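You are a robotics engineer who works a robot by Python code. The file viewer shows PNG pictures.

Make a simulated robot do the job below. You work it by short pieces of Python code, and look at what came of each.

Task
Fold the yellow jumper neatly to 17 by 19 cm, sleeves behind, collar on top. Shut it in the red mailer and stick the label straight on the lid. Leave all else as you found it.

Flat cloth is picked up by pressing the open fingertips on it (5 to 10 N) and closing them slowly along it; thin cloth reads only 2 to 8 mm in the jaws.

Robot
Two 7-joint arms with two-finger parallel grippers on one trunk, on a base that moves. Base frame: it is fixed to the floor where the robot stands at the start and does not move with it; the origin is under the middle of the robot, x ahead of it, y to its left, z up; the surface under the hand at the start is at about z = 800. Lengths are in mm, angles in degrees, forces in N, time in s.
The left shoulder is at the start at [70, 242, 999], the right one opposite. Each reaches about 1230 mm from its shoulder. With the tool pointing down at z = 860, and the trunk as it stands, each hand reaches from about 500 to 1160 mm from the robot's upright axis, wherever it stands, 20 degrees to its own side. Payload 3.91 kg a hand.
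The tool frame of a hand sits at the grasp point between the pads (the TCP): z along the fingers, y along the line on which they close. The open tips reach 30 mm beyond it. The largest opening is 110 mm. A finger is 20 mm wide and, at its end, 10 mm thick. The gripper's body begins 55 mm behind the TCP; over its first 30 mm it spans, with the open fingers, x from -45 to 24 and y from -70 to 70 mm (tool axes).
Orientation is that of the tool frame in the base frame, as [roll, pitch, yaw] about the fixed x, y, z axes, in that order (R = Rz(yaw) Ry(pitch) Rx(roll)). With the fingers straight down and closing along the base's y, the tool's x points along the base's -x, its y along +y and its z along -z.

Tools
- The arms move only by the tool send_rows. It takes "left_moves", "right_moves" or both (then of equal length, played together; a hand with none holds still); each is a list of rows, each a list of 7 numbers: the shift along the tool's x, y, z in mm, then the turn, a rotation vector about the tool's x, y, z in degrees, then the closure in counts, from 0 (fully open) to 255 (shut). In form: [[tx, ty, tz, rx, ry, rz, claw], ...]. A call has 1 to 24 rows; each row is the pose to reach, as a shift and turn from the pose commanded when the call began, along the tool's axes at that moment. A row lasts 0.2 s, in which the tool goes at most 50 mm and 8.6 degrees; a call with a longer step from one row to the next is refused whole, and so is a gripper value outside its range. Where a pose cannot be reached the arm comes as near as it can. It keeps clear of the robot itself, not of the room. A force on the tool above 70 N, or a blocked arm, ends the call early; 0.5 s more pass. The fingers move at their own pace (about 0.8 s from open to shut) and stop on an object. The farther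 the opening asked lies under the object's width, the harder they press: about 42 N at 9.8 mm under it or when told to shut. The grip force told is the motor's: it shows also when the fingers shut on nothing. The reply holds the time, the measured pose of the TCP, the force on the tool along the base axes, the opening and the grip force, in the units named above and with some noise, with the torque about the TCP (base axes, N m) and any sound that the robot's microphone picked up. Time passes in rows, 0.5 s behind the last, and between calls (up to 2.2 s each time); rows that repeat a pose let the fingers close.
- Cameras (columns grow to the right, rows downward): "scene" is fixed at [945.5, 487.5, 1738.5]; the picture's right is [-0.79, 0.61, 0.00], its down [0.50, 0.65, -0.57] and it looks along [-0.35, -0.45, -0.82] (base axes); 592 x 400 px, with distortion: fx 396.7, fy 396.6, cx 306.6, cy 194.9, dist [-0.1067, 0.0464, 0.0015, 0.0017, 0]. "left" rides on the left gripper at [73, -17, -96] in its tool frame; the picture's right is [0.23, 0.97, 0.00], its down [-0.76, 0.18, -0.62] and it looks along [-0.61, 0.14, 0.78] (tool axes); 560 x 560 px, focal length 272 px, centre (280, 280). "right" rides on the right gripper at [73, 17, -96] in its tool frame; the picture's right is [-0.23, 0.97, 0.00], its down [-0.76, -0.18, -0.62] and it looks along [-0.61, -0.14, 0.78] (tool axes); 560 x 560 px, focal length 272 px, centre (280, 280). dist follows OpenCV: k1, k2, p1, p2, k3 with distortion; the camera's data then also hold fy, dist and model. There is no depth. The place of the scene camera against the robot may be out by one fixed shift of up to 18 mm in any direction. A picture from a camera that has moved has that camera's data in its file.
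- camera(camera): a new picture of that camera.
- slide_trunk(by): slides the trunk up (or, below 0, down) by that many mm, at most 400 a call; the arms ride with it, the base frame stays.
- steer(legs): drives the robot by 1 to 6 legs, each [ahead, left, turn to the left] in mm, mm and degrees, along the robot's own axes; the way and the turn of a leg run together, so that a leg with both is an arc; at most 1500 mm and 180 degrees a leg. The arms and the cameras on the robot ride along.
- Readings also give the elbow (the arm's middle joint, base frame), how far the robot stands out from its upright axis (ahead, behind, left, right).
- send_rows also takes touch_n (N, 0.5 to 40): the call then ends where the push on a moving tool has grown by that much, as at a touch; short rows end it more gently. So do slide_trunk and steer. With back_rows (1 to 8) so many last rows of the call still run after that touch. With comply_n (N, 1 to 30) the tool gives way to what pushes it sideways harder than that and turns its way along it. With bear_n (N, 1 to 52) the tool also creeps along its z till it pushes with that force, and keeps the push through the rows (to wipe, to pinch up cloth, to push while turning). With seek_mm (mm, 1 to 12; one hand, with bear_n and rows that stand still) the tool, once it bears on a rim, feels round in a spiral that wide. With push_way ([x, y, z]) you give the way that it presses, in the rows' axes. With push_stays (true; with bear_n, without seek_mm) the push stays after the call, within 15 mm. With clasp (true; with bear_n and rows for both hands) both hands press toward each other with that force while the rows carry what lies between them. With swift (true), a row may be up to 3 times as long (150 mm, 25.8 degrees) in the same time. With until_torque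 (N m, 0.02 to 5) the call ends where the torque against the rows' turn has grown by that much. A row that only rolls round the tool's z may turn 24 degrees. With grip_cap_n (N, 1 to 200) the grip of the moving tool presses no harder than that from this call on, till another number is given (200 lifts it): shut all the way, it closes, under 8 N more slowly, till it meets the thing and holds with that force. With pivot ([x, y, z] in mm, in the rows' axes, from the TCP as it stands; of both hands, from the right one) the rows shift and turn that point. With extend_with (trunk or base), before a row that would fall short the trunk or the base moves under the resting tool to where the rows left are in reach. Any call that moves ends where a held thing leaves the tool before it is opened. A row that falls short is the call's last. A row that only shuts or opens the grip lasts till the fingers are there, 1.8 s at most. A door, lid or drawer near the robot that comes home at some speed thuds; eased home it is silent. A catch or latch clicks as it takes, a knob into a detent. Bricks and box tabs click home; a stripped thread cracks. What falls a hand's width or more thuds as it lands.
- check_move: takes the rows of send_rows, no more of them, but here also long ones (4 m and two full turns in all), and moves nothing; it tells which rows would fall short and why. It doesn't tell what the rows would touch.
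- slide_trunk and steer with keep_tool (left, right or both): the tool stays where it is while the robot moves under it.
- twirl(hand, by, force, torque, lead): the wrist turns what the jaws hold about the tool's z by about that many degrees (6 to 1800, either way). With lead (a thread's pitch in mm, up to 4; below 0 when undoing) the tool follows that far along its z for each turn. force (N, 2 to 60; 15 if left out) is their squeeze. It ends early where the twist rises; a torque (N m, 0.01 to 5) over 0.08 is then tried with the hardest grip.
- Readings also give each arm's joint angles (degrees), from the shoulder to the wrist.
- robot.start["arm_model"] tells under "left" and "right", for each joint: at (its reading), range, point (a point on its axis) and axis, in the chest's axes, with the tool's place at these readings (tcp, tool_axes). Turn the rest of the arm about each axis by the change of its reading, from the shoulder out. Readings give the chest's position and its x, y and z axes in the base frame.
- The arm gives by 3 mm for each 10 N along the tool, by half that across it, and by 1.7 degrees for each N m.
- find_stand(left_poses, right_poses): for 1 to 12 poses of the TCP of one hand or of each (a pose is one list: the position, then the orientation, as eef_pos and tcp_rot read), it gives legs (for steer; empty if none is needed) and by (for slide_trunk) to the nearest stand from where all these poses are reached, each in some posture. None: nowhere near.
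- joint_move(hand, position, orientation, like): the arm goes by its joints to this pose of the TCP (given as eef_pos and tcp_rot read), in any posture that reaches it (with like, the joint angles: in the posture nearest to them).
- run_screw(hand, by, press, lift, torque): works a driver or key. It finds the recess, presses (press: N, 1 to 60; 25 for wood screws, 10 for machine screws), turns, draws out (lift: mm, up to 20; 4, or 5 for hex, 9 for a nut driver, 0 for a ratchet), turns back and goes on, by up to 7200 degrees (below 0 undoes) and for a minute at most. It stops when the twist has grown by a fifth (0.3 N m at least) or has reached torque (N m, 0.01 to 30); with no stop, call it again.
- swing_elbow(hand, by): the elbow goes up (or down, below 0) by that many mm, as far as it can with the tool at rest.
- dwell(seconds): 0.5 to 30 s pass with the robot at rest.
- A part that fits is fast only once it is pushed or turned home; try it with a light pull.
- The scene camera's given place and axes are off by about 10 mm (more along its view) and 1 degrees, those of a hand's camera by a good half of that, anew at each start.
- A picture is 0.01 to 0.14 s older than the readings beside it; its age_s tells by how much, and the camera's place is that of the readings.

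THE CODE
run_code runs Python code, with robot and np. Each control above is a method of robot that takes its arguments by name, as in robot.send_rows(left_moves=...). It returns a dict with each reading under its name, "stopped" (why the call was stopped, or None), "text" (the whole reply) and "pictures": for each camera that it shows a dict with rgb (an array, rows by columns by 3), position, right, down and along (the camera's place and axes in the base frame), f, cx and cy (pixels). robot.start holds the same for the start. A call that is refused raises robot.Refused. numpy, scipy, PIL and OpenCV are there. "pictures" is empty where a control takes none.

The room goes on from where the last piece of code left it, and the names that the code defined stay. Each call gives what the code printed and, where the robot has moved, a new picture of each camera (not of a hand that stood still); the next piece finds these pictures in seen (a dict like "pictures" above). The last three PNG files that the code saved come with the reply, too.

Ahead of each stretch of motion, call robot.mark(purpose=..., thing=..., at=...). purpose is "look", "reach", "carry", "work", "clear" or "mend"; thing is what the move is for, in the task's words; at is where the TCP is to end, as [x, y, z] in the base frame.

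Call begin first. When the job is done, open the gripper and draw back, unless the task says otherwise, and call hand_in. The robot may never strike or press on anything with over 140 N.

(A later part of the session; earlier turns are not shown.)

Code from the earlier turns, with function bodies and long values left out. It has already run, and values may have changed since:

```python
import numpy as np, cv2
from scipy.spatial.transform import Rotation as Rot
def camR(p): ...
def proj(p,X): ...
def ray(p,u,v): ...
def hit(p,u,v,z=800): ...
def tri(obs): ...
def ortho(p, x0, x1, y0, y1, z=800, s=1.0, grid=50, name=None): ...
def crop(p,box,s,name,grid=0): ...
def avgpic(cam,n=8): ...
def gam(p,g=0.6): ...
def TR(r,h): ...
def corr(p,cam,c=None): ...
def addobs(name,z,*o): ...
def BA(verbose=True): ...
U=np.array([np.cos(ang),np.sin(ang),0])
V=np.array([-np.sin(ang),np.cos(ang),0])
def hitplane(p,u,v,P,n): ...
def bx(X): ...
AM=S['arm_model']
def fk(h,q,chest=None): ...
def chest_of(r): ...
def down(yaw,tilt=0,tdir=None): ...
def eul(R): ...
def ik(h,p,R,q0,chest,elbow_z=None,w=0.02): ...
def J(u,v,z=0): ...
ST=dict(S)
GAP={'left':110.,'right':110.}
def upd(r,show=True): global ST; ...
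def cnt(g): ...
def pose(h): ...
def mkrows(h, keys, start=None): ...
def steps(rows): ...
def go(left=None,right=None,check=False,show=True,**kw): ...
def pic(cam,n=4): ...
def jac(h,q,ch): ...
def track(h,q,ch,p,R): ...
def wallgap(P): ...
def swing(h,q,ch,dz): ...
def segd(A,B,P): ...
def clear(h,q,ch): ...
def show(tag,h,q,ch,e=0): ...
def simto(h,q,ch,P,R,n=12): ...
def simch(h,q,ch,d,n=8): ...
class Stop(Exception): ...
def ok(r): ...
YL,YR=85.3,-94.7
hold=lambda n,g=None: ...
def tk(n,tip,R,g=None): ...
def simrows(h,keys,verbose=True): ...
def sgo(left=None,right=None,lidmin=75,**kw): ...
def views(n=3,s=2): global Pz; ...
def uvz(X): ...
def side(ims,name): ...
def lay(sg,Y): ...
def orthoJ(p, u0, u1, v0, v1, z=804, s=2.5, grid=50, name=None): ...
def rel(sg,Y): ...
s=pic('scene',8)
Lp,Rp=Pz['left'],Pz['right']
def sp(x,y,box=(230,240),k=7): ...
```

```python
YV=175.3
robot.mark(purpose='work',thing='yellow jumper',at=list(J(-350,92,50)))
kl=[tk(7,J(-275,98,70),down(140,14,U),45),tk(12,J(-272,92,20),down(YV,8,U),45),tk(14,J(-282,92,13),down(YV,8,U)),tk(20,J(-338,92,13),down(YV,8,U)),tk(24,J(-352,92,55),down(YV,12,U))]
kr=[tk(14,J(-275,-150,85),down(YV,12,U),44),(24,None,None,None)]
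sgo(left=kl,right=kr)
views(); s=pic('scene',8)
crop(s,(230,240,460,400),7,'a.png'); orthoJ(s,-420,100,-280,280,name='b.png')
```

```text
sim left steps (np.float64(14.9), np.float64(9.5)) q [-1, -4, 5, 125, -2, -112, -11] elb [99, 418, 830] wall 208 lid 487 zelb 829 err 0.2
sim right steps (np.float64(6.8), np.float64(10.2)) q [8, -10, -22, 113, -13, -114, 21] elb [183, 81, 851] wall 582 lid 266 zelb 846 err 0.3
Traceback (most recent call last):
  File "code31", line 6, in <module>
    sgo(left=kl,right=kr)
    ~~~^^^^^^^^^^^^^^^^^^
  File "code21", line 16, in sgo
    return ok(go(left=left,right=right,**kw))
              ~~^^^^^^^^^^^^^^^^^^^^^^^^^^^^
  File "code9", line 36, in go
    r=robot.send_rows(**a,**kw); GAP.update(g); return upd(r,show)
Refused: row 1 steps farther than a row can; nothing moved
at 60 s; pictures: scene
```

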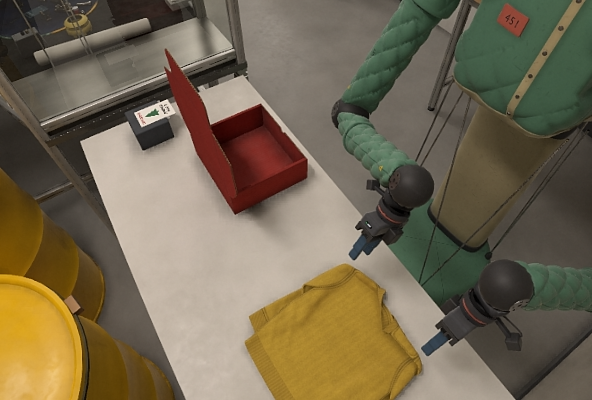

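```python
robot.mark(purpose='reach',thing='yellow jumper',at=list(J(-276,92,50)))
kl=[tk(8,J(-280,100,70),down(143,14,U),45),tk(14,J(-272,92,22),down(YV,8,U),45)]
kr=[tk(14,J(-275,-150,85),down(YV,12,U),44)]
sgo(left=kl,right=kr)
robot.mark(purpose='work',thing='yellow jumper',at=list(J(-355,92,80)))
sgo(left=[tk(2,J(-281,92,13),down(YV,8,U)),tk(8,J(-338,92,13),down(YV,8,U)),tk(12,J(-352,92,55),down(YV,14,U))])
views(); s=pic('scene',8)
crop(s,(230,240,460,400),7,'a.png'); orthoJ(s,-420,100,-280,280,name='b.png')
```

```text
sim left steps (np.float64(9.0), np.float64(8.4)) q [7, -4, 4, 112, -4, -111, -10] elb [173, 420, 839] wall 207 lid 487 zelb 836 err 0.2
sim right steps (np.float64(4.3), np.float64(6.5)) q [8, -10, -22, 113, -13, -114, 21] elb [183, 81, 851] wall 582 lid 266 zelb 846 err 0.0
t 63.7 stopped: None
  left [656.1, 467.3, 851.7] [179.9, 7.9, 175.1] F [0.2, 0.1, -0.4] gap 44.7 0.1 q [7, -4, 4, 112, -4, -110, -11] elb [170.0, 420.0, 838.0]
  right [631.9, 225.7, 914.1] [-180.0, 12.0, 174.8] F [-0.2, 0.0, 0.1] gap 44.4 0.1 q [10, -7, -25, 113, -9, -114, 27] elb [196.0, 47.0, 848.0]
   left joints allow a turn about the tool's z of: [220.0, -10.0] | right joints allow a turn about the tool's z of: [0.0, -290.0] | robot x, y, heading: [2.0, 208.8, -0.0] | stops so far: 2
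sim left steps (np.float64(14.9), np.float64(2.1)) q [-2, -4, 5, 126, -2, -110, -12] elb [92, 416, 830] wall 366 lid 490 zelb 829 err 0.2
t 66.7 stopped: None
  left [575.0, 472.5, 884.5] [179.9, 14.2, 175.5] F [0.0, 0.1, -0.4] gap 44.7 0.1 q [-2, -4, 5, 126, -2, -109, -11] elb [89.0, 417.0, 829.0]
  right [632.3, 225.3, 913.9] [180.0, 12.0, 174.9] F [-0.2, 0.1, 0.2] gap 44.4 0.1 q [10, -7, -25, 113, -9, -114, 26] elb [196.0, 47.0, 848.0]
   left joints allow a turn about the tool's z of: [230.0, -10.0] | robot x, y, heading: [2.0, 208.8, -0.0] | stops so far: 2
at 67 s; pictures: scene, right, left, a.png, b.png
```

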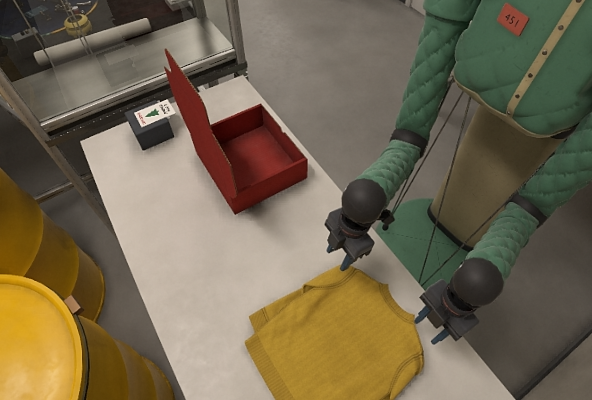

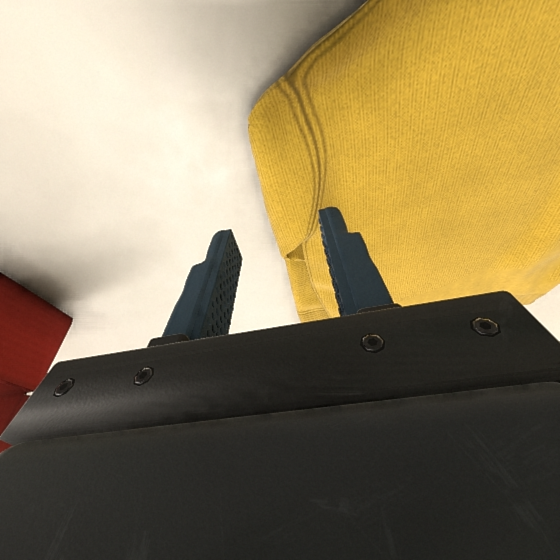

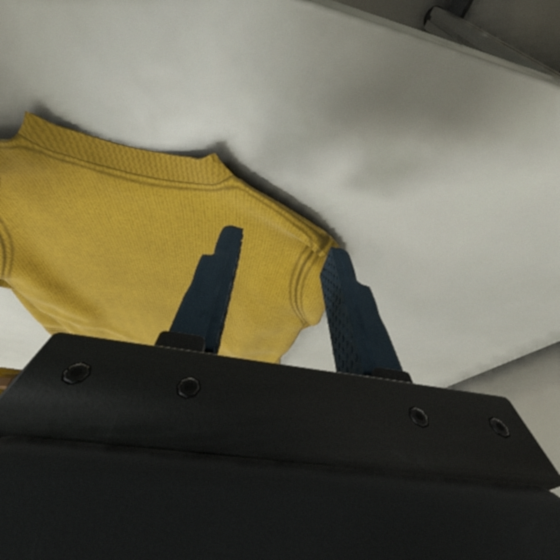

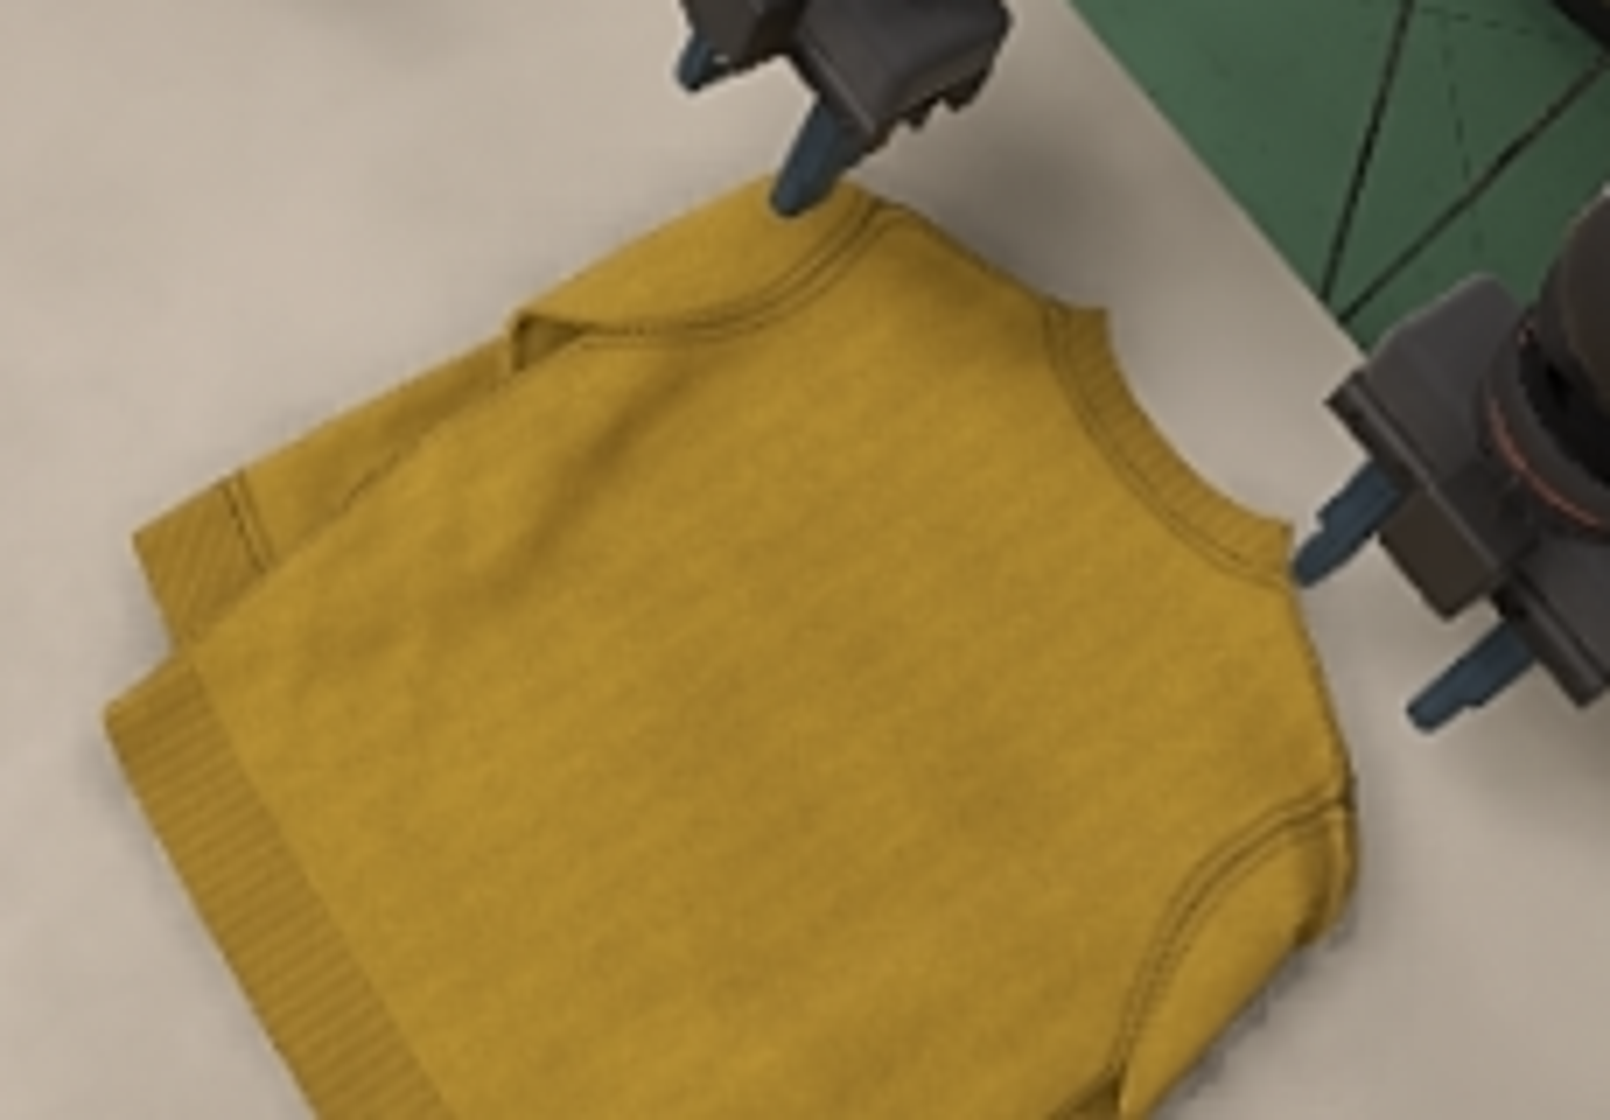

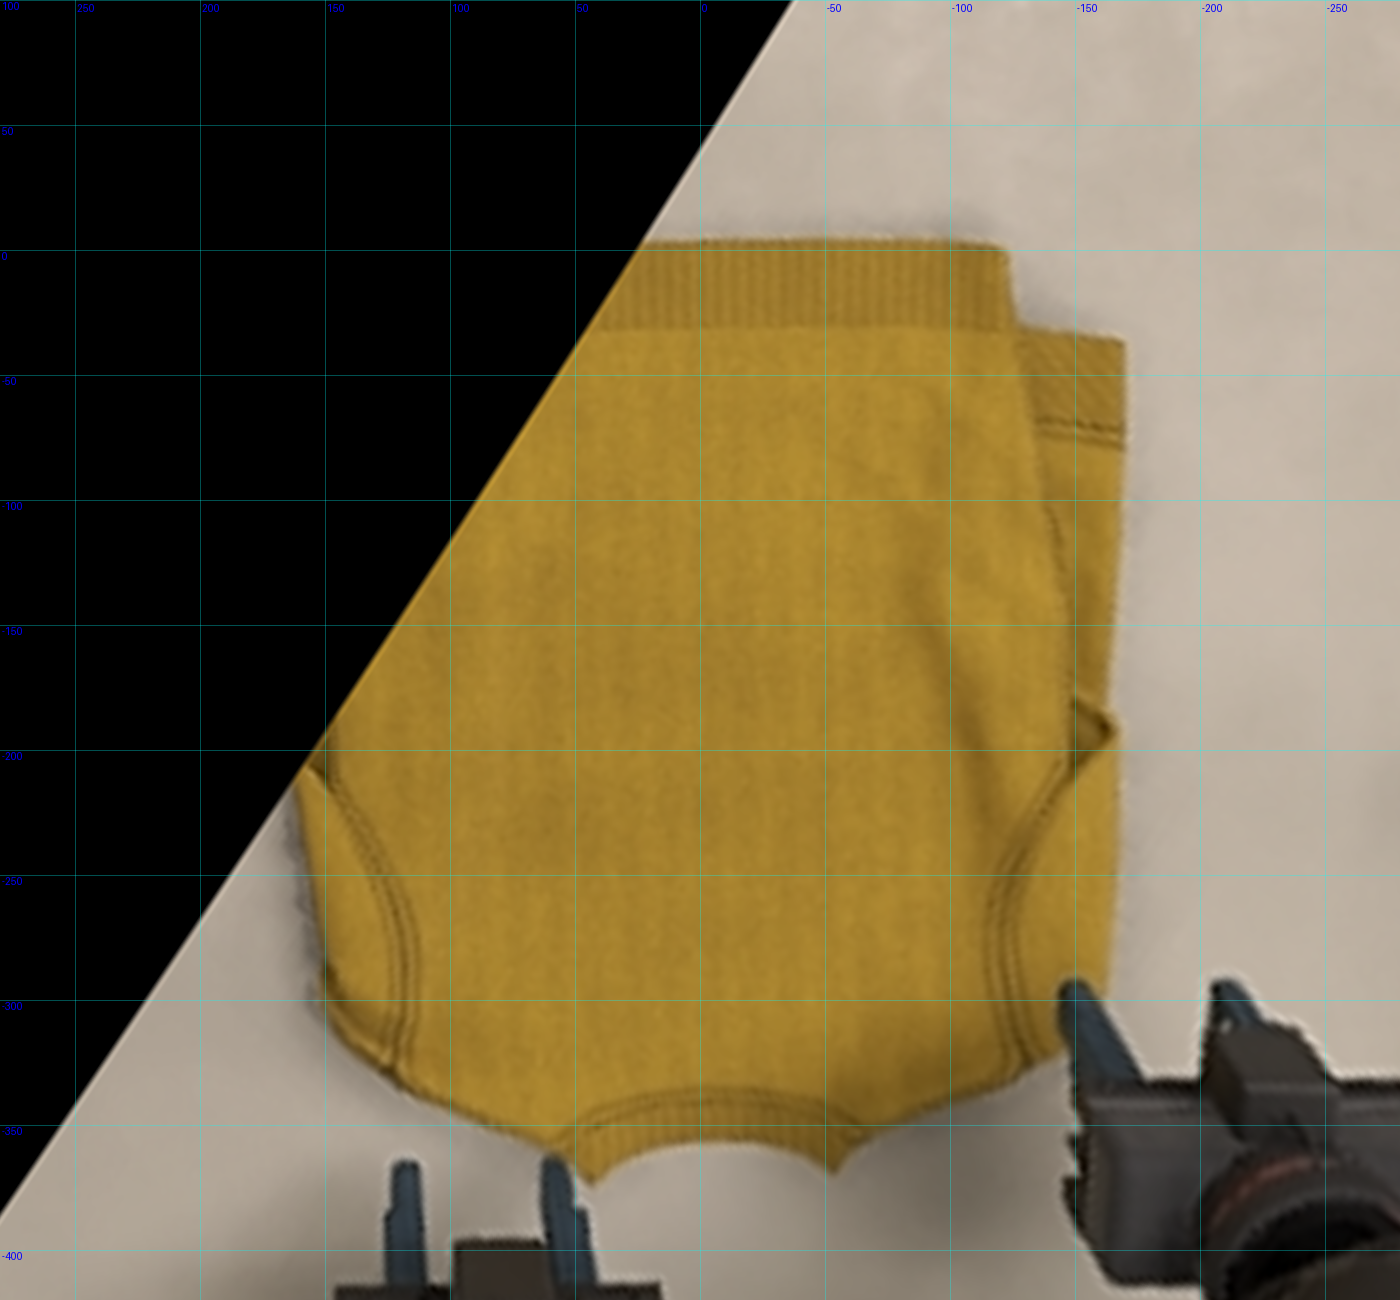

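```python
def segseg(A,B,C,D):
    t=np.linspace(0,1,25)[:,None]; return segd(A,B,C+(D-C)*t)
def armgap(ql,qr,ch):
    tl,Rl,pl=fk('left',ql,ch); tr,Rr,pr=fk('right',qr,ch)
    sl=[(pl[3],pl[5]),(pl[5],tl-55*Rl[:,2])]; sr=[(pr[3],pr[5]),(pr[5],tr-55*Rr[:,2])]
    return min(segseg(*a,*b) for a in sl for b in sr)
def lean(yaw,fu=0,fv=0):
    R=down(yaw)
    R=Rot.from_rotvec(-V*np.radians(fu)).as_matrix()@R   # fingers toward +u
    return Rot.from_rotvec(U*np.radians(fv)).as_matrix()@R # fingers toward +v
print(lean(YV,20,0)[:,2],lean(YV,0,20)[:,2])
def simseq(seq,q=None,ch=None):
    ch=chest_of(ST) if ch is None else ch
    q={h:np.array(ST[h+'_joint angles'],float) for h in ('left','right')} if q is None else dict(q)
    for tag,l,r in seq:
        o=[tag]
        for h,k in (('left',l),('right',r)):
            if k is None: continue
            if np.isscalar(k): q[h]=swing(h,q[h],ch,k); e=0;m=(0,0)
            else: q[h],e,m=simto(h,q[h],ch,k[0]-30*k[1][:,2],k[1])
            o+=[h[0],np.round(q[h]).astype(int).tolist(),clear(h,q[h],ch)['elb'],m,round(e)]
        print(*o,'GAP',int(armgap(q['left'],q['right'],ch)))
    return q
seq=[('pre',(J(-280,-60,70),lean(YV,10,0)),(J(-90,-144,60),lean(YV,0,10))),
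     ('grip',(J(-275,-150,7),lean(YV,6,10)),(J(-90,-144,7),lean(YV,0,10))),
     ('apex',(J(-275,-64,72),lean(YV,8,-18)),(J(-90,-65,58),lean(YV,0,-18))),
     ('end',(J(-275,-40,16),lean(YV,8,-40)),(J(-90,-49,14),lean(YV,0,-40)))]
simseq(seq); print()
simseq([('sw',None,50)]+seq);
```

```text
[ 0.34087006 -0.02802462 -0.93969262] [ 0.02802462  0.34087006 -0.93969262]
pre l [6, -12, -7, 115, -12, -113, -3] [163, 337, 849] (382, 347) 0 r [29, -10, -10, 82, 6, -109, 21] [356, 74, 922] (614, 170) 0 GAP 181
grip l [6, -14, -17, 104, -24, -109, 4] [157, 310, 855] (529, 244) 0 r [27, -10, -10, 78, 6, -104, 20] [344, 69, 913] (640, 169) 0 GAP 63
apex l [8, -17, 4, 114, 2, -115, -5] [177, 302, 861] (454, 257) 2 r [37, -15, -25, 66, -12, -115, 29] [407, 121, 974] (454, 181) 0 GAP 98
end l [8, -19, 19, 107, 21, -114, -10] [180, 288, 866] (357, 352) 0 r [43, -19, -33, 44, -22, -115, 34] [437, 162, 1021] (365, 288) 0 GAP 124

sw r [10, -7, -25, 113, -9, -114, 26] [197, 47, 848] (0, 0) 0 GAP 255
pre l [6, -12, -7, 115, -12, -113, -3] [163, 337, 849] (382, 347) 0 r [29, -10, -10, 82, 6, -109, 21] [356, 74, 922] (614, 170) 0 GAP 181
grip l [6, -14, -17, 104, -24, -109, 4] [157, 310, 855] (529, 244) 0 r [27, -10, -10, 78, 6, -104, 20] [344, 69, 913] (640, 169) 0 GAP 63
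apex l [8, -17, 4, 114, 2, -115, -5] [177, 302, 861] (454, 257) 2 r [37, -15, -25, 66, -12, -115, 29] [407, 121, 974] (454, 181) 0 GAP 98
end l [8, -19, 19, 107, 21, -114, -10] [180, 288, 866] (357, 352) 0 r [43, -19, -33, 44, -22, -115, 34] [437, 162, 1021] (365, 288) 0 GAP 124
at 67 s; pictures: none, as the robot has not moved
```

```python
def swing(h,q,ch,dz):
    q=np.array(q,float); t0,R0_,pts=fk(h,q,ch); z0=pts[3][2]; rg=np.array(AM[h]['range']); sg=1 if h=='left' else -1
    for it in range(400):
        n=np.linalg.svd(jac(h,q,ch))[2][-1]; p=fk(h,q,ch)[2]
        ax=p[5]-p[1]; ax/=np.linalg.norm(ax); de=fk(h,q+n*0.1,ch)[2][3]-p[3]
        n=n*np.sign(np.cross(p[3]-p[1],de)@ax)*sg   # outward-up
        z=p[3][2]
        if (dz>0 and z>=z0+dz) or (dz<=0 and z<=z0+dz): break
        q2=q+n*np.sign(dz)*1.0
        if (q2<rg[:,0]-.5).any() or (q2>rg[:,1]+.5).any(): break
        q=track(h,q2,ch,t0,R0_)[0]
    return q
for a,b in ((40,60),(50,110),(50,160)):
    simseq([('sw',a,b)]+seq); print()
```

```text
sw l [0, 23, -12, 126, 20, -104, 19] [105, 659, 870] (0, 0) 0 r [27, 16, -48, 113, 22, -110, 59] [329, -155, 910] (0, 0) 0 GAP 255
pre l [13, 11, -25, 115, 13, -112, 25] [220, 545, 858] (227, 347) 0 r [38, 10, -38, 82, 38, -100, 44] [421, -101, 963] (614, 116) 0 GAP 227
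grip l [16, 6, -36, 104, 2, -114, 30] [245, 487, 859] (328, 244) 0 r [36, 10, -39, 78, 37, -95, 42] [409, -98, 952] (640, 116) 0 GAP 126
apex l [10, 8, -14, 114, 28, -108, 22] [198, 517, 848] (353, 257) 0 r [48, -1, -53, 66, 24, -112, 49] [485, 8, 1024] (454, 128) 0 GAP 150
end l [5, 5, -2, 107, 46, -99, 13] [151, 501, 836] (354, 352) 0 r [53, -10, -66, 44, 20, -115, 50] [502, 95, 1069] (365, 207) 1 GAP 158

sw l [1, 26, -14, 126, 22, -103, 22] [111, 681, 880] (0, 0) 0 r [35, 22, -58, 113, 31, -106, 69] [379, -205, 960] (0, 0) 0 GAP 255
pre l [14, 13, -27, 115, 16, -112, 28] [227, 563, 864] (204, 347) 0 r [43, 16, -49, 82, 48, -94, 50] [449, -149, 1001] (614, 97) 0 GAP 227
grip l [17, 7, -38, 104, 5, -113, 32] [255, 501, 863] (309, 244) 0 r [41, 15, -50, 78, 46, -90, 48] [438, -143, 988] (640, 97) 0 GAP 142
apex l [11, 10, -16, 114, 30, -107, 25] [203, 539, 852] (331, 257) 0 r [53, 2, -63, 66, 36, -109, 55] [512, -19, 1057] (454, 109) 0 GAP 163
end l [5, 8, -4, 107, 48, -97, 15] [151, 524, 839] (332, 352) 0 r [56, -9, -73, 44, 29, -114, 53] [517, 87, 1087] (365, 182) 0 GAP 165

sw l [1, 26, -14, 126, 22, -103, 22] [111, 681, 880] (0, 0) 0 r [43, 26, -67, 113, 38, -101, 76] [421, -236, 1011] (0, 0) 0 GAP 255
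pre l [14, 13, -27, 115, 16, -112, 28] [227, 563, 864] (204, 347) 0 r [49, 19, -58, 82, 55, -89, 54] [474, -181, 1040] (614, 82) 0 GAP 227
grip l [17, 7, -38, 104, 5, -113, 32] [255, 501, 863] (309, 244) 0 r [47, 19, -60, 78, 54, -85, 52] [463, -173, 1025] (640, 83) 0 GAP 153
apex l [11, 10, -16, 114, 30, -107, 25] [203, 539, 852] (331, 257) 0 r [58, 4, -71, 66, 46, -106, 60] [534, -36, 1090] (454, 94) 0 GAP 172
end l [5, 8, -4, 107, 48, -97, 15] [151, 524, 839] (332, 352) 0 r [60, -8, -82, 44, 39, -112, 57] [532, 81, 1110] (365, 163) 0 GAP 171
at 67 s; pictures: none, as the robot has not moved
```

```python
def simboth(left,right):
    ch=chest_of(ST); Q={}; out={}
    n=max(k[-1][0] for k in (left,right) if k is not None)
    for h,k in (('left',left),('right',right)):
        q=np.array(ST[h+'_joint angles'],float)
        if k is None: Q[h]=[q]*n; continue
        rows,_=mkrows(h,k); p0,R0_=pose(h); t0,Rf,_=fk(h,q,ch); off=t0-p0; Q[h]=[]; w=l=1e9; em=0
        for r in rows:
            q,e,pts=track(h,q,ch,p0+R0_@np.array(r[:3])+off,Rf@Rot.from_rotvec(r[3:6],degrees=True).as_matrix())
            c=clear(h,q,ch); w=min(w,c['wall']); l=min(l,c['lid']); em=max(em,e); Q[h].append(q)
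        st=steps(rows); out[h]=(w,l,em,st)
        print('sim',h,'steps',float(st[0]),float(st[1]),'q',np.round(q).astype(int).tolist(),'elb',c['elb'],'wall',w,'lid',l,'err',round(em,1))
    g=min(armgap(a,b,ch) for a,b in zip(Q['left'],Q['right'])); print('arm gap',int(g))
    return out,g
def sgo(left=None,right=None,lidmin=75,gapmin=110,emax=6,dry=False,**kw):
    out,g=simboth(left,right)
    if dry: return
    for h,(w,l,e,st) in out.items():
        if w<105 or l<lidmin or e>emax or st[0]>50 or st[1]>8.6: raise Stop('sim refuses')
    if g<gapmin: raise Stop('sim refuses: gap')
    return ok(go(left=left,right=right,**kw))
robot.mark(purpose='reach',thing='yellow jumper',at=list(J(-90,-144,36)))
ok(upd(robot.swing_elbow(hand='right',by=65),False))
ok(upd(robot.swing_elbow(hand='left',by=40)))
RA=lean(YV,10,9); RB=lean(YV,0,6)
kl=[tk(4,J(-335,60,62),lean(YV,14,0),38),tk(11,J(-282,-115,58),lean(YV,12,6),31),tk(15,J(-275,-153,34),RA,31),tk(18,J(-275,-153,16),RA)]
kr=[tk(8,J(-110,-146,62),lean(YV,3,4),51),tk(13,J(-90,-144.5,30),RB),tk(18,J(-90,-144.5,14),RB)]
sgo(left=kl,right=kr)
```

```text
t 70.5 stopped: None
  left [574.9, 472.3, 884.6] [179.9, 14.2, 175.5] F [0.0, 0.0, -0.2] gap 44.7 0.1 q [0, 24, -13, 126, 21, -104, 20] elb [106.0, 666.0, 871.0]
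  right [632.4, 225.3, 914.4] [180.0, 12.0, 174.9] F [-0.1, -0.1, 0.3] gap 44.4 0.0 q [26, 16, -47, 113, 21, -111, 58] elb [324.0, -150.0, 905.0]
   robot x, y, heading: [2.0, 208.8, -0.0] | stops so far: 2
sim left steps 33.2 1.2 q [15, 7, -37, 108, 1, -112, 31] elb [238, 495, 856] wall 214 lid 257 err 0.2
sim right steps 30.8 1.5 q [36, 9, -39, 80, 34, -99, 43] elb [413, -94, 953] wall 612 lid 127 err 0.3
arm gap 129
t 75.1 stopped: None
  left [632.5, 218.6, 844.6] [171.1, 9.6, 173.6] F [0.2, 0.5, -0.3] gap 32.6 0.0 q [14, 6, -37, 108, 1, -112, 30] elb [233.0, 494.0, 854.0]
  right [823.0, 213.2, 843.5] [173.7, -0.1, 175.3] F [-0.3, 0.0, 0.3] gap 50.4 0.1 q [36, 9, -39, 80, 34, -99, 43] elb [411.0, -92.0, 952.0]
   left joints allow a turn about the tool's z of: [270.0, -50.0] | right joints allow a turn about the tool's z of: [70.0, -230.0] | robot x, y, heading: [2.0, 208.8, -0.0] | stops so far: 2
at 75 s; pictures: scene, right, left
```

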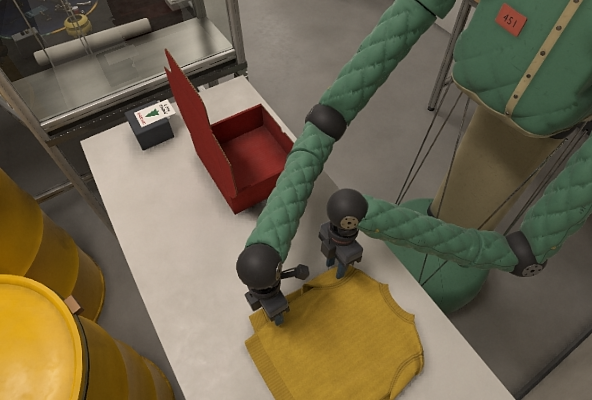

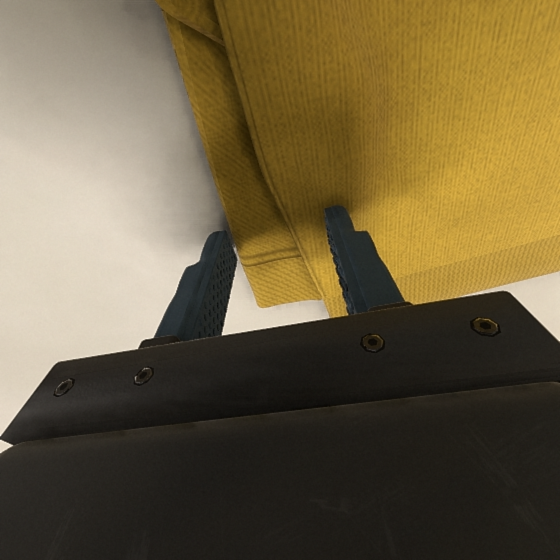

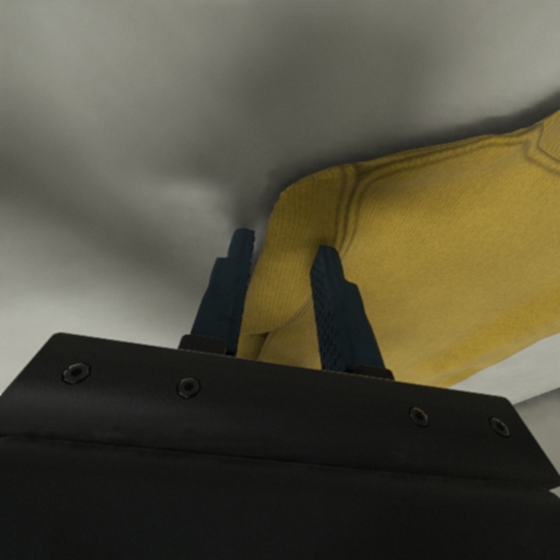

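```python
def pinchrows(g0,sg,gend=8,nw=7,nc=8,nh=4):
    rows=[[0,0,0,0,0,0,round(cnt(g0))]]*nw
    for i in range(1,nc+1):
        g=g0+(gend-g0)*i/nc; rows.append([0,sg*(g0-g)/2,0,0,0,0,round(cnt(g if i<nc else 0))])
    return rows+[rows[-1]]*nh
robot.mark(purpose='work',thing='yellow jumper',at=list(J(-90,-123,36)))
ok(upd(robot.send_rows(left_moves=pinchrows(31,1),right_moves=pinchrows(51,1),bear_n=6))); GAP.update(left=0,right=0)
for h in ('left','right'): p,R=pose(h); print(h,uvz(p+30*R[:,2]))
```

```text
t 79.1 stopped: None
  left [635.5, 232.1, 833.3] [170.8, 9.7, 173.7] F [-0.4, 0.5, 6.2] gap 4.2 11.2 q [14, 8, -36, 108, 1, -110, 30] elb [229.0, 504.0, 854.0]
  right [825.4, 235.7, 833.6] [173.8, 0.2, 175.4] F [-1.1, -0.7, 6.5] gap 4.6 42.1 q [36, 7, -40, 78, 32, -98, 43] elb [414.0, -74.0, 953.0]
   left joints allow a turn about the tool's z of: [270.0, -60.0] | right joints allow a turn about the tool's z of: [70.0, -230.0] | robot x, y, heading: [2.0, 208.8, -0.0] | stops so far: 2
left [-274. -139.    4.]
right [ -90. -121.    4.]
at 79 s; pictures: scene, right, left
```

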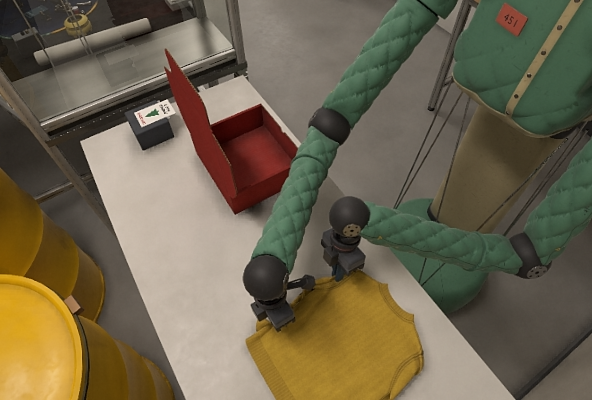

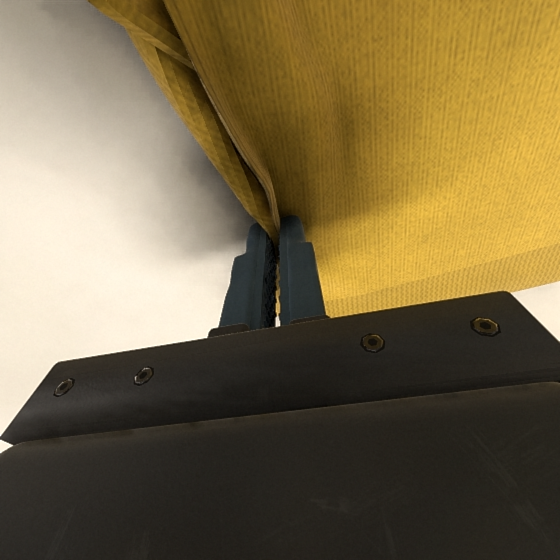

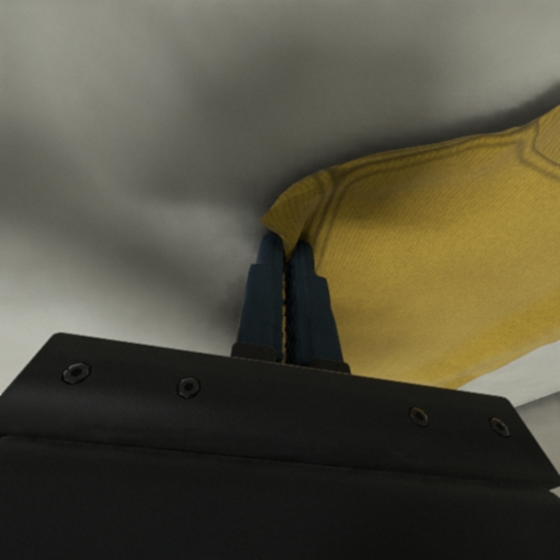

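```python
robot.mark(purpose='work',thing='yellow jumper',at=list(J(-90,-35,42)))
kl=[tk(4,J(-274,-128,34),lean(YV,10,4)),tk(9,J(-274,-95,64),lean(YV,10,-10)),tk(13,J(-274,-62,70),lean(YV,10,-22)),tk(19,J(-274,-41,34),lean(YV,10,-38))]
kr=[tk(4,J(-90,-113,28),lean(YV,0,3)),tk(9,J(-90,-88,52),lean(YV,0,-10)),tk(13,J(-90,-64,56),lean(YV,0,-22)),tk(19,J(-90,-49,30),lean(YV,0,-38))]
sgo(left=kl,right=kr)
def look(box=(230,240,460,400),u=(-420,100),v=(-200,200),z=806):
    global s
    views(); s=pic('scene',8)
    crop(s,box,7,'a.png'); orthoJ(s,*u,*v,z=z,name='b.png')
look()
```

```text
sim left steps 11.1 3.2 q [4, 6, -3, 111, 44, -99, 15] elb [148, 504, 836] wall 355 lid 270 err 0.2
sim right steps 8.8 3.1 q [58, -6, -76, 51, 35, -115, 57] elb [530, 58, 1095] wall 372 lid 145 err 2.2
arm gap 124
t 84.1 stopped: None
  left [646.6, 353.1, 854.1] [-141.5, 7.8, -178.8] F [-0.7, 0.2, -0.6] gap 4.0 10.1 q [4, 6, -3, 110, 44, -99, 15] elb [147.0, 505.0, 835.0]
  right [833.0, 330.3, 850.7] [-142.1, -0.1, 175.3] F [-0.3, 0.1, 0.3] gap 4.6 42.2 q [56, -6, -71, 52, 29, -116, 55] elb [519.0, 62.0, 1079.0]
   left joints allow a turn about the tool's z of: [210.0, -50.0] | right joints allow a turn about the tool's z of: [110.0, -230.0] | robot x, y, heading: [2.0, 208.8, -0.0] | stops so far: 2
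at 84 s; pictures: scene, right, left, a.png, b.png
```

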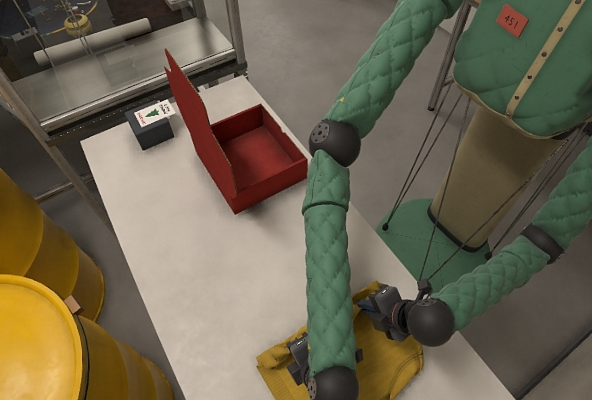

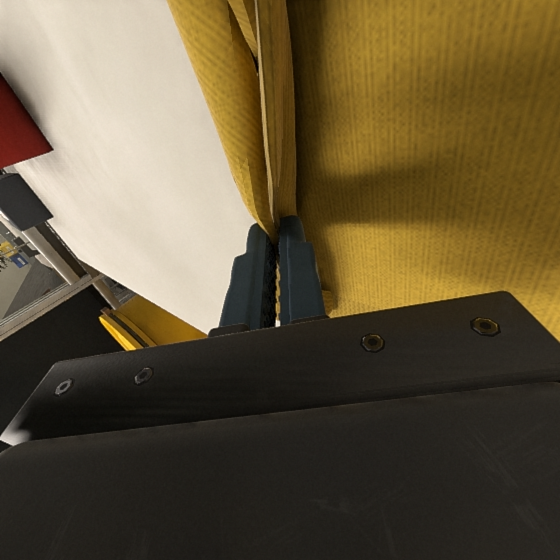

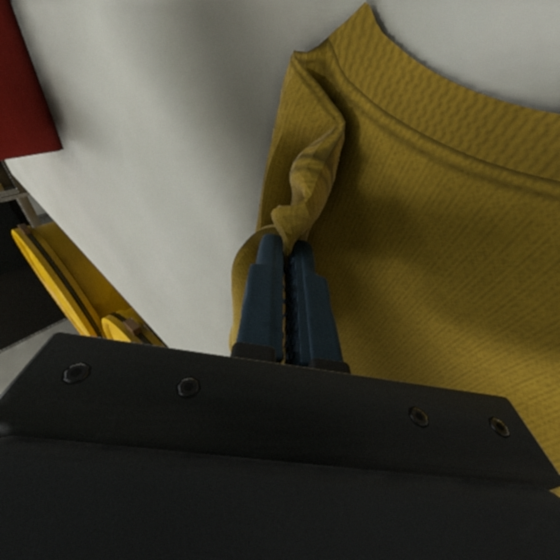

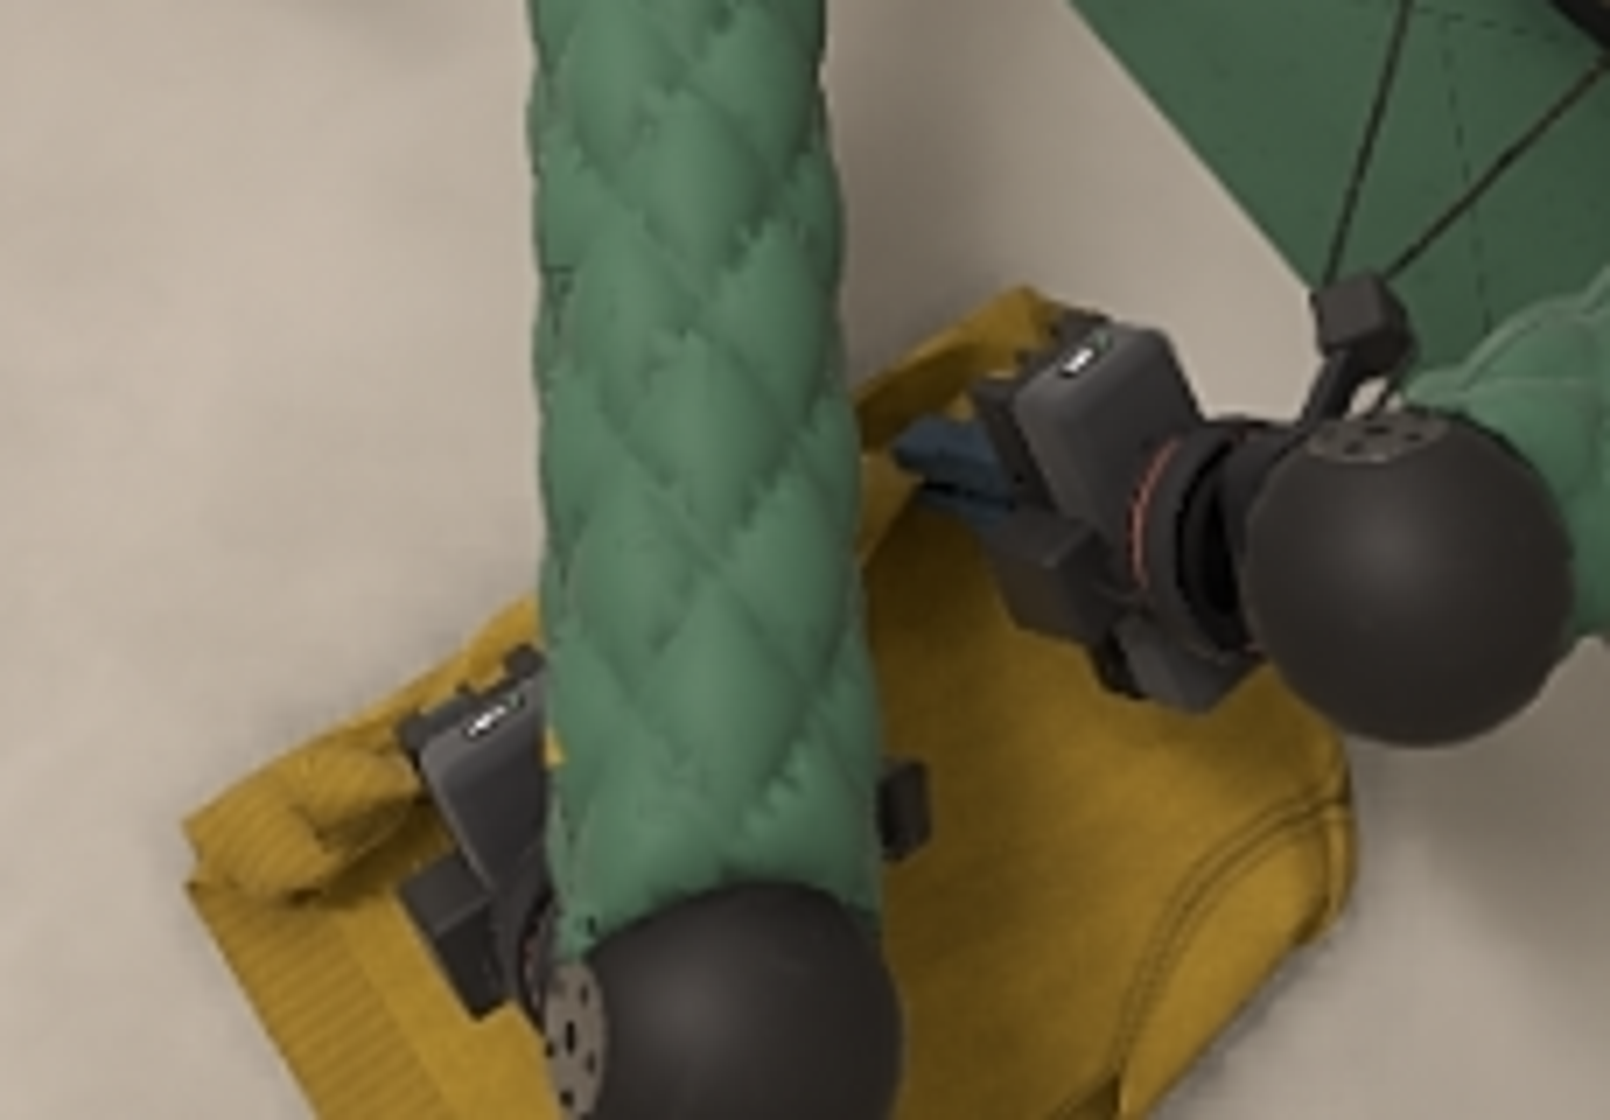

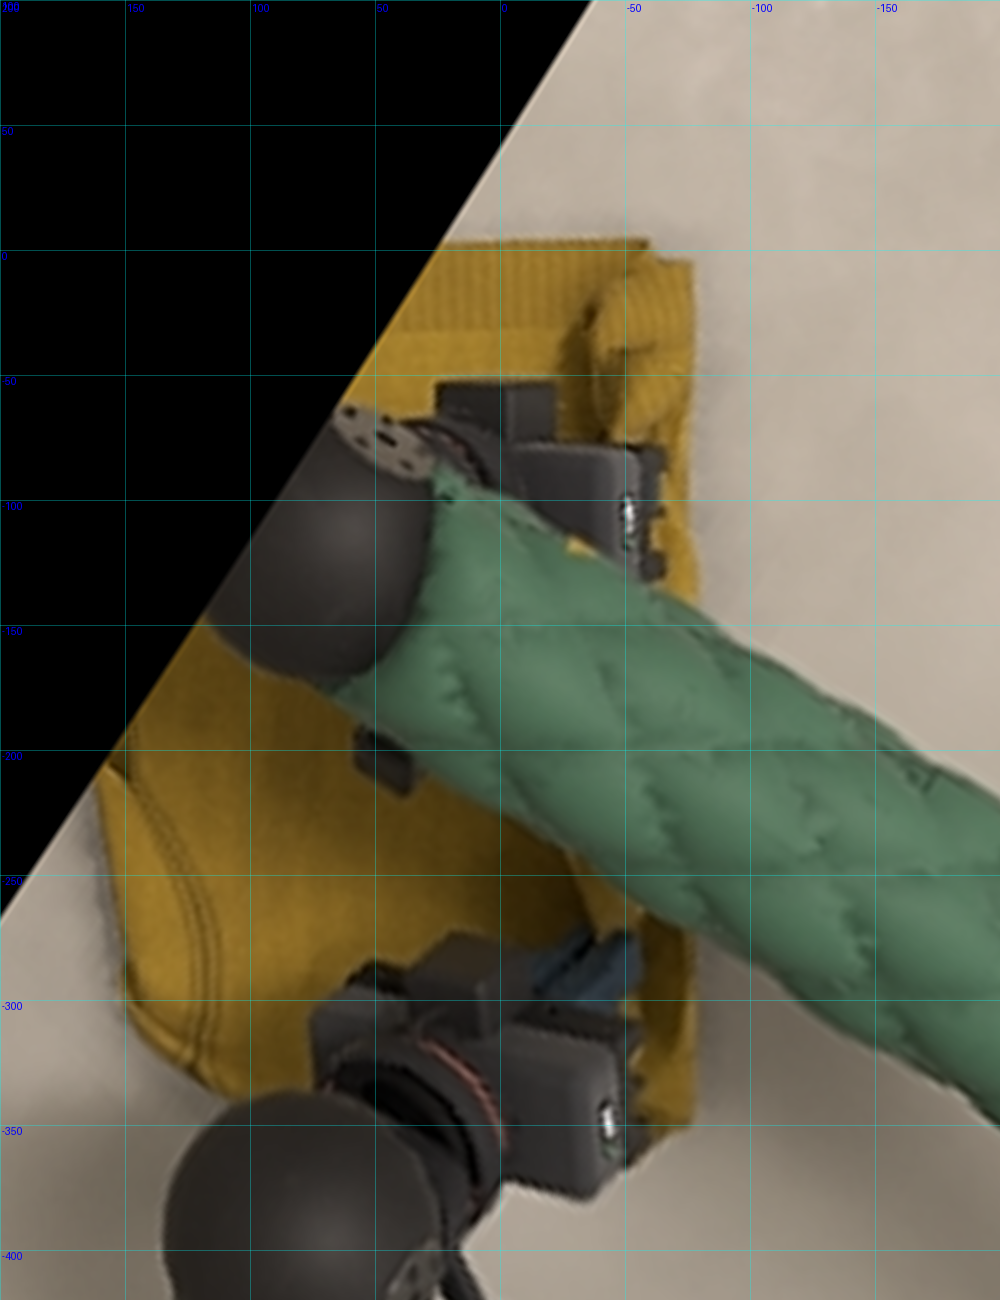

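```python
kl=[tk(4,J(-274,-41,15),lean(YV,10,-42))]
kr=[tk(4,J(-90,-46,14),lean(YV,0,-40))]
sgo(left=kl,right=kr)
robot.mark(purpose='clear',thing='yellow jumper',at=list(J(-90,40,120)))
kl=[tk(3,J(-274,-40,19),lean(YV,10,-42),18),tk(7,J(-274,-8,30),lean(YV,10,-40),24),tk(14,J(-274,60,80),lean(YV,10,-20),30)]
kr=[tk(3,J(-90,-45,19),lean(YV,0,-40),18),tk(7,J(-90,-10,30),lean(YV,0,-38),26),tk(14,J(-90,50,75),lean(YV,4,-12),36)]
sgo(left=kl,right=kr)
look()
```

```text
sim left steps 4.3 1.0 q [3, 5, -1, 109, 47, -97, 13] elb [139, 499, 833] wall 356 lid 381 err 0.1
sim right steps 3.5 0.5 q [57, -7, -76, 48, 33, -115, 56] elb [527, 73, 1091] wall 364 lid 220 err 1.8
arm gap 172
t 85.8 stopped: None
  left [645.2, 353.9, 837.4] [-137.4, 7.4, -177.8] F [-0.9, 0.2, -0.6] gap 4.0 10.4 q [3, 5, -1, 109, 47, -97, 13] elb [137.0, 498.0, 833.0]
  right [832.9, 333.0, 836.8] [-139.9, 0.2, 175.2] F [-0.4, 0.2, 0.4] gap 4.6 42.2 q [56, -8, -72, 48, 28, -116, 54] elb [516.0, 77.0, 1080.0]
   left joints allow a turn about the tool's z of: [200.0, -50.0] | right joints allow a turn about the tool's z of: [120.0, -230.0] | robot x, y, heading: [2.0, 208.8, -0.0] | stops so far: 2
sim left steps 13.8 4.2 q [8, 15, -4, 116, 37, -107, 17] elb [184, 592, 857] wall 279 lid 384 err 0.3
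sim right steps 11.5 5.6 q [56, -5, -66, 61, 38, -103, 60] elb [528, 50, 1085] wall 328 lid 217 err 1.6
arm gap 174
t 89.2 stopped: None
  left [651.8, 444.8, 908.5] [-159.7, 9.6, 178.8] F [-0.1, 0.1, -0.8] gap 29.0 0.1 q [9, 22, -10, 116, 43, -102, 24] elb [185.0, 655.0, 879.0]
  right [838.0, 415.6, 904.4] [-167.7, 3.7, 176.2] F [-0.2, -0.2, 0.0] gap 36.7 0.0 q [54, -6, -61, 62, 33, -105, 58] elb [513.0, 59.0, 1068.0]
   left joints allow a turn about the tool's z of: [220.0, -170.0] | right joints allow a turn about the tool's z of: [130.0, -240.0] | robot x, y, heading: [2.0, 208.8, -0.0] | stops so far: 2
at 89 s; pictures: scene, right, left, a.png, b.png
```

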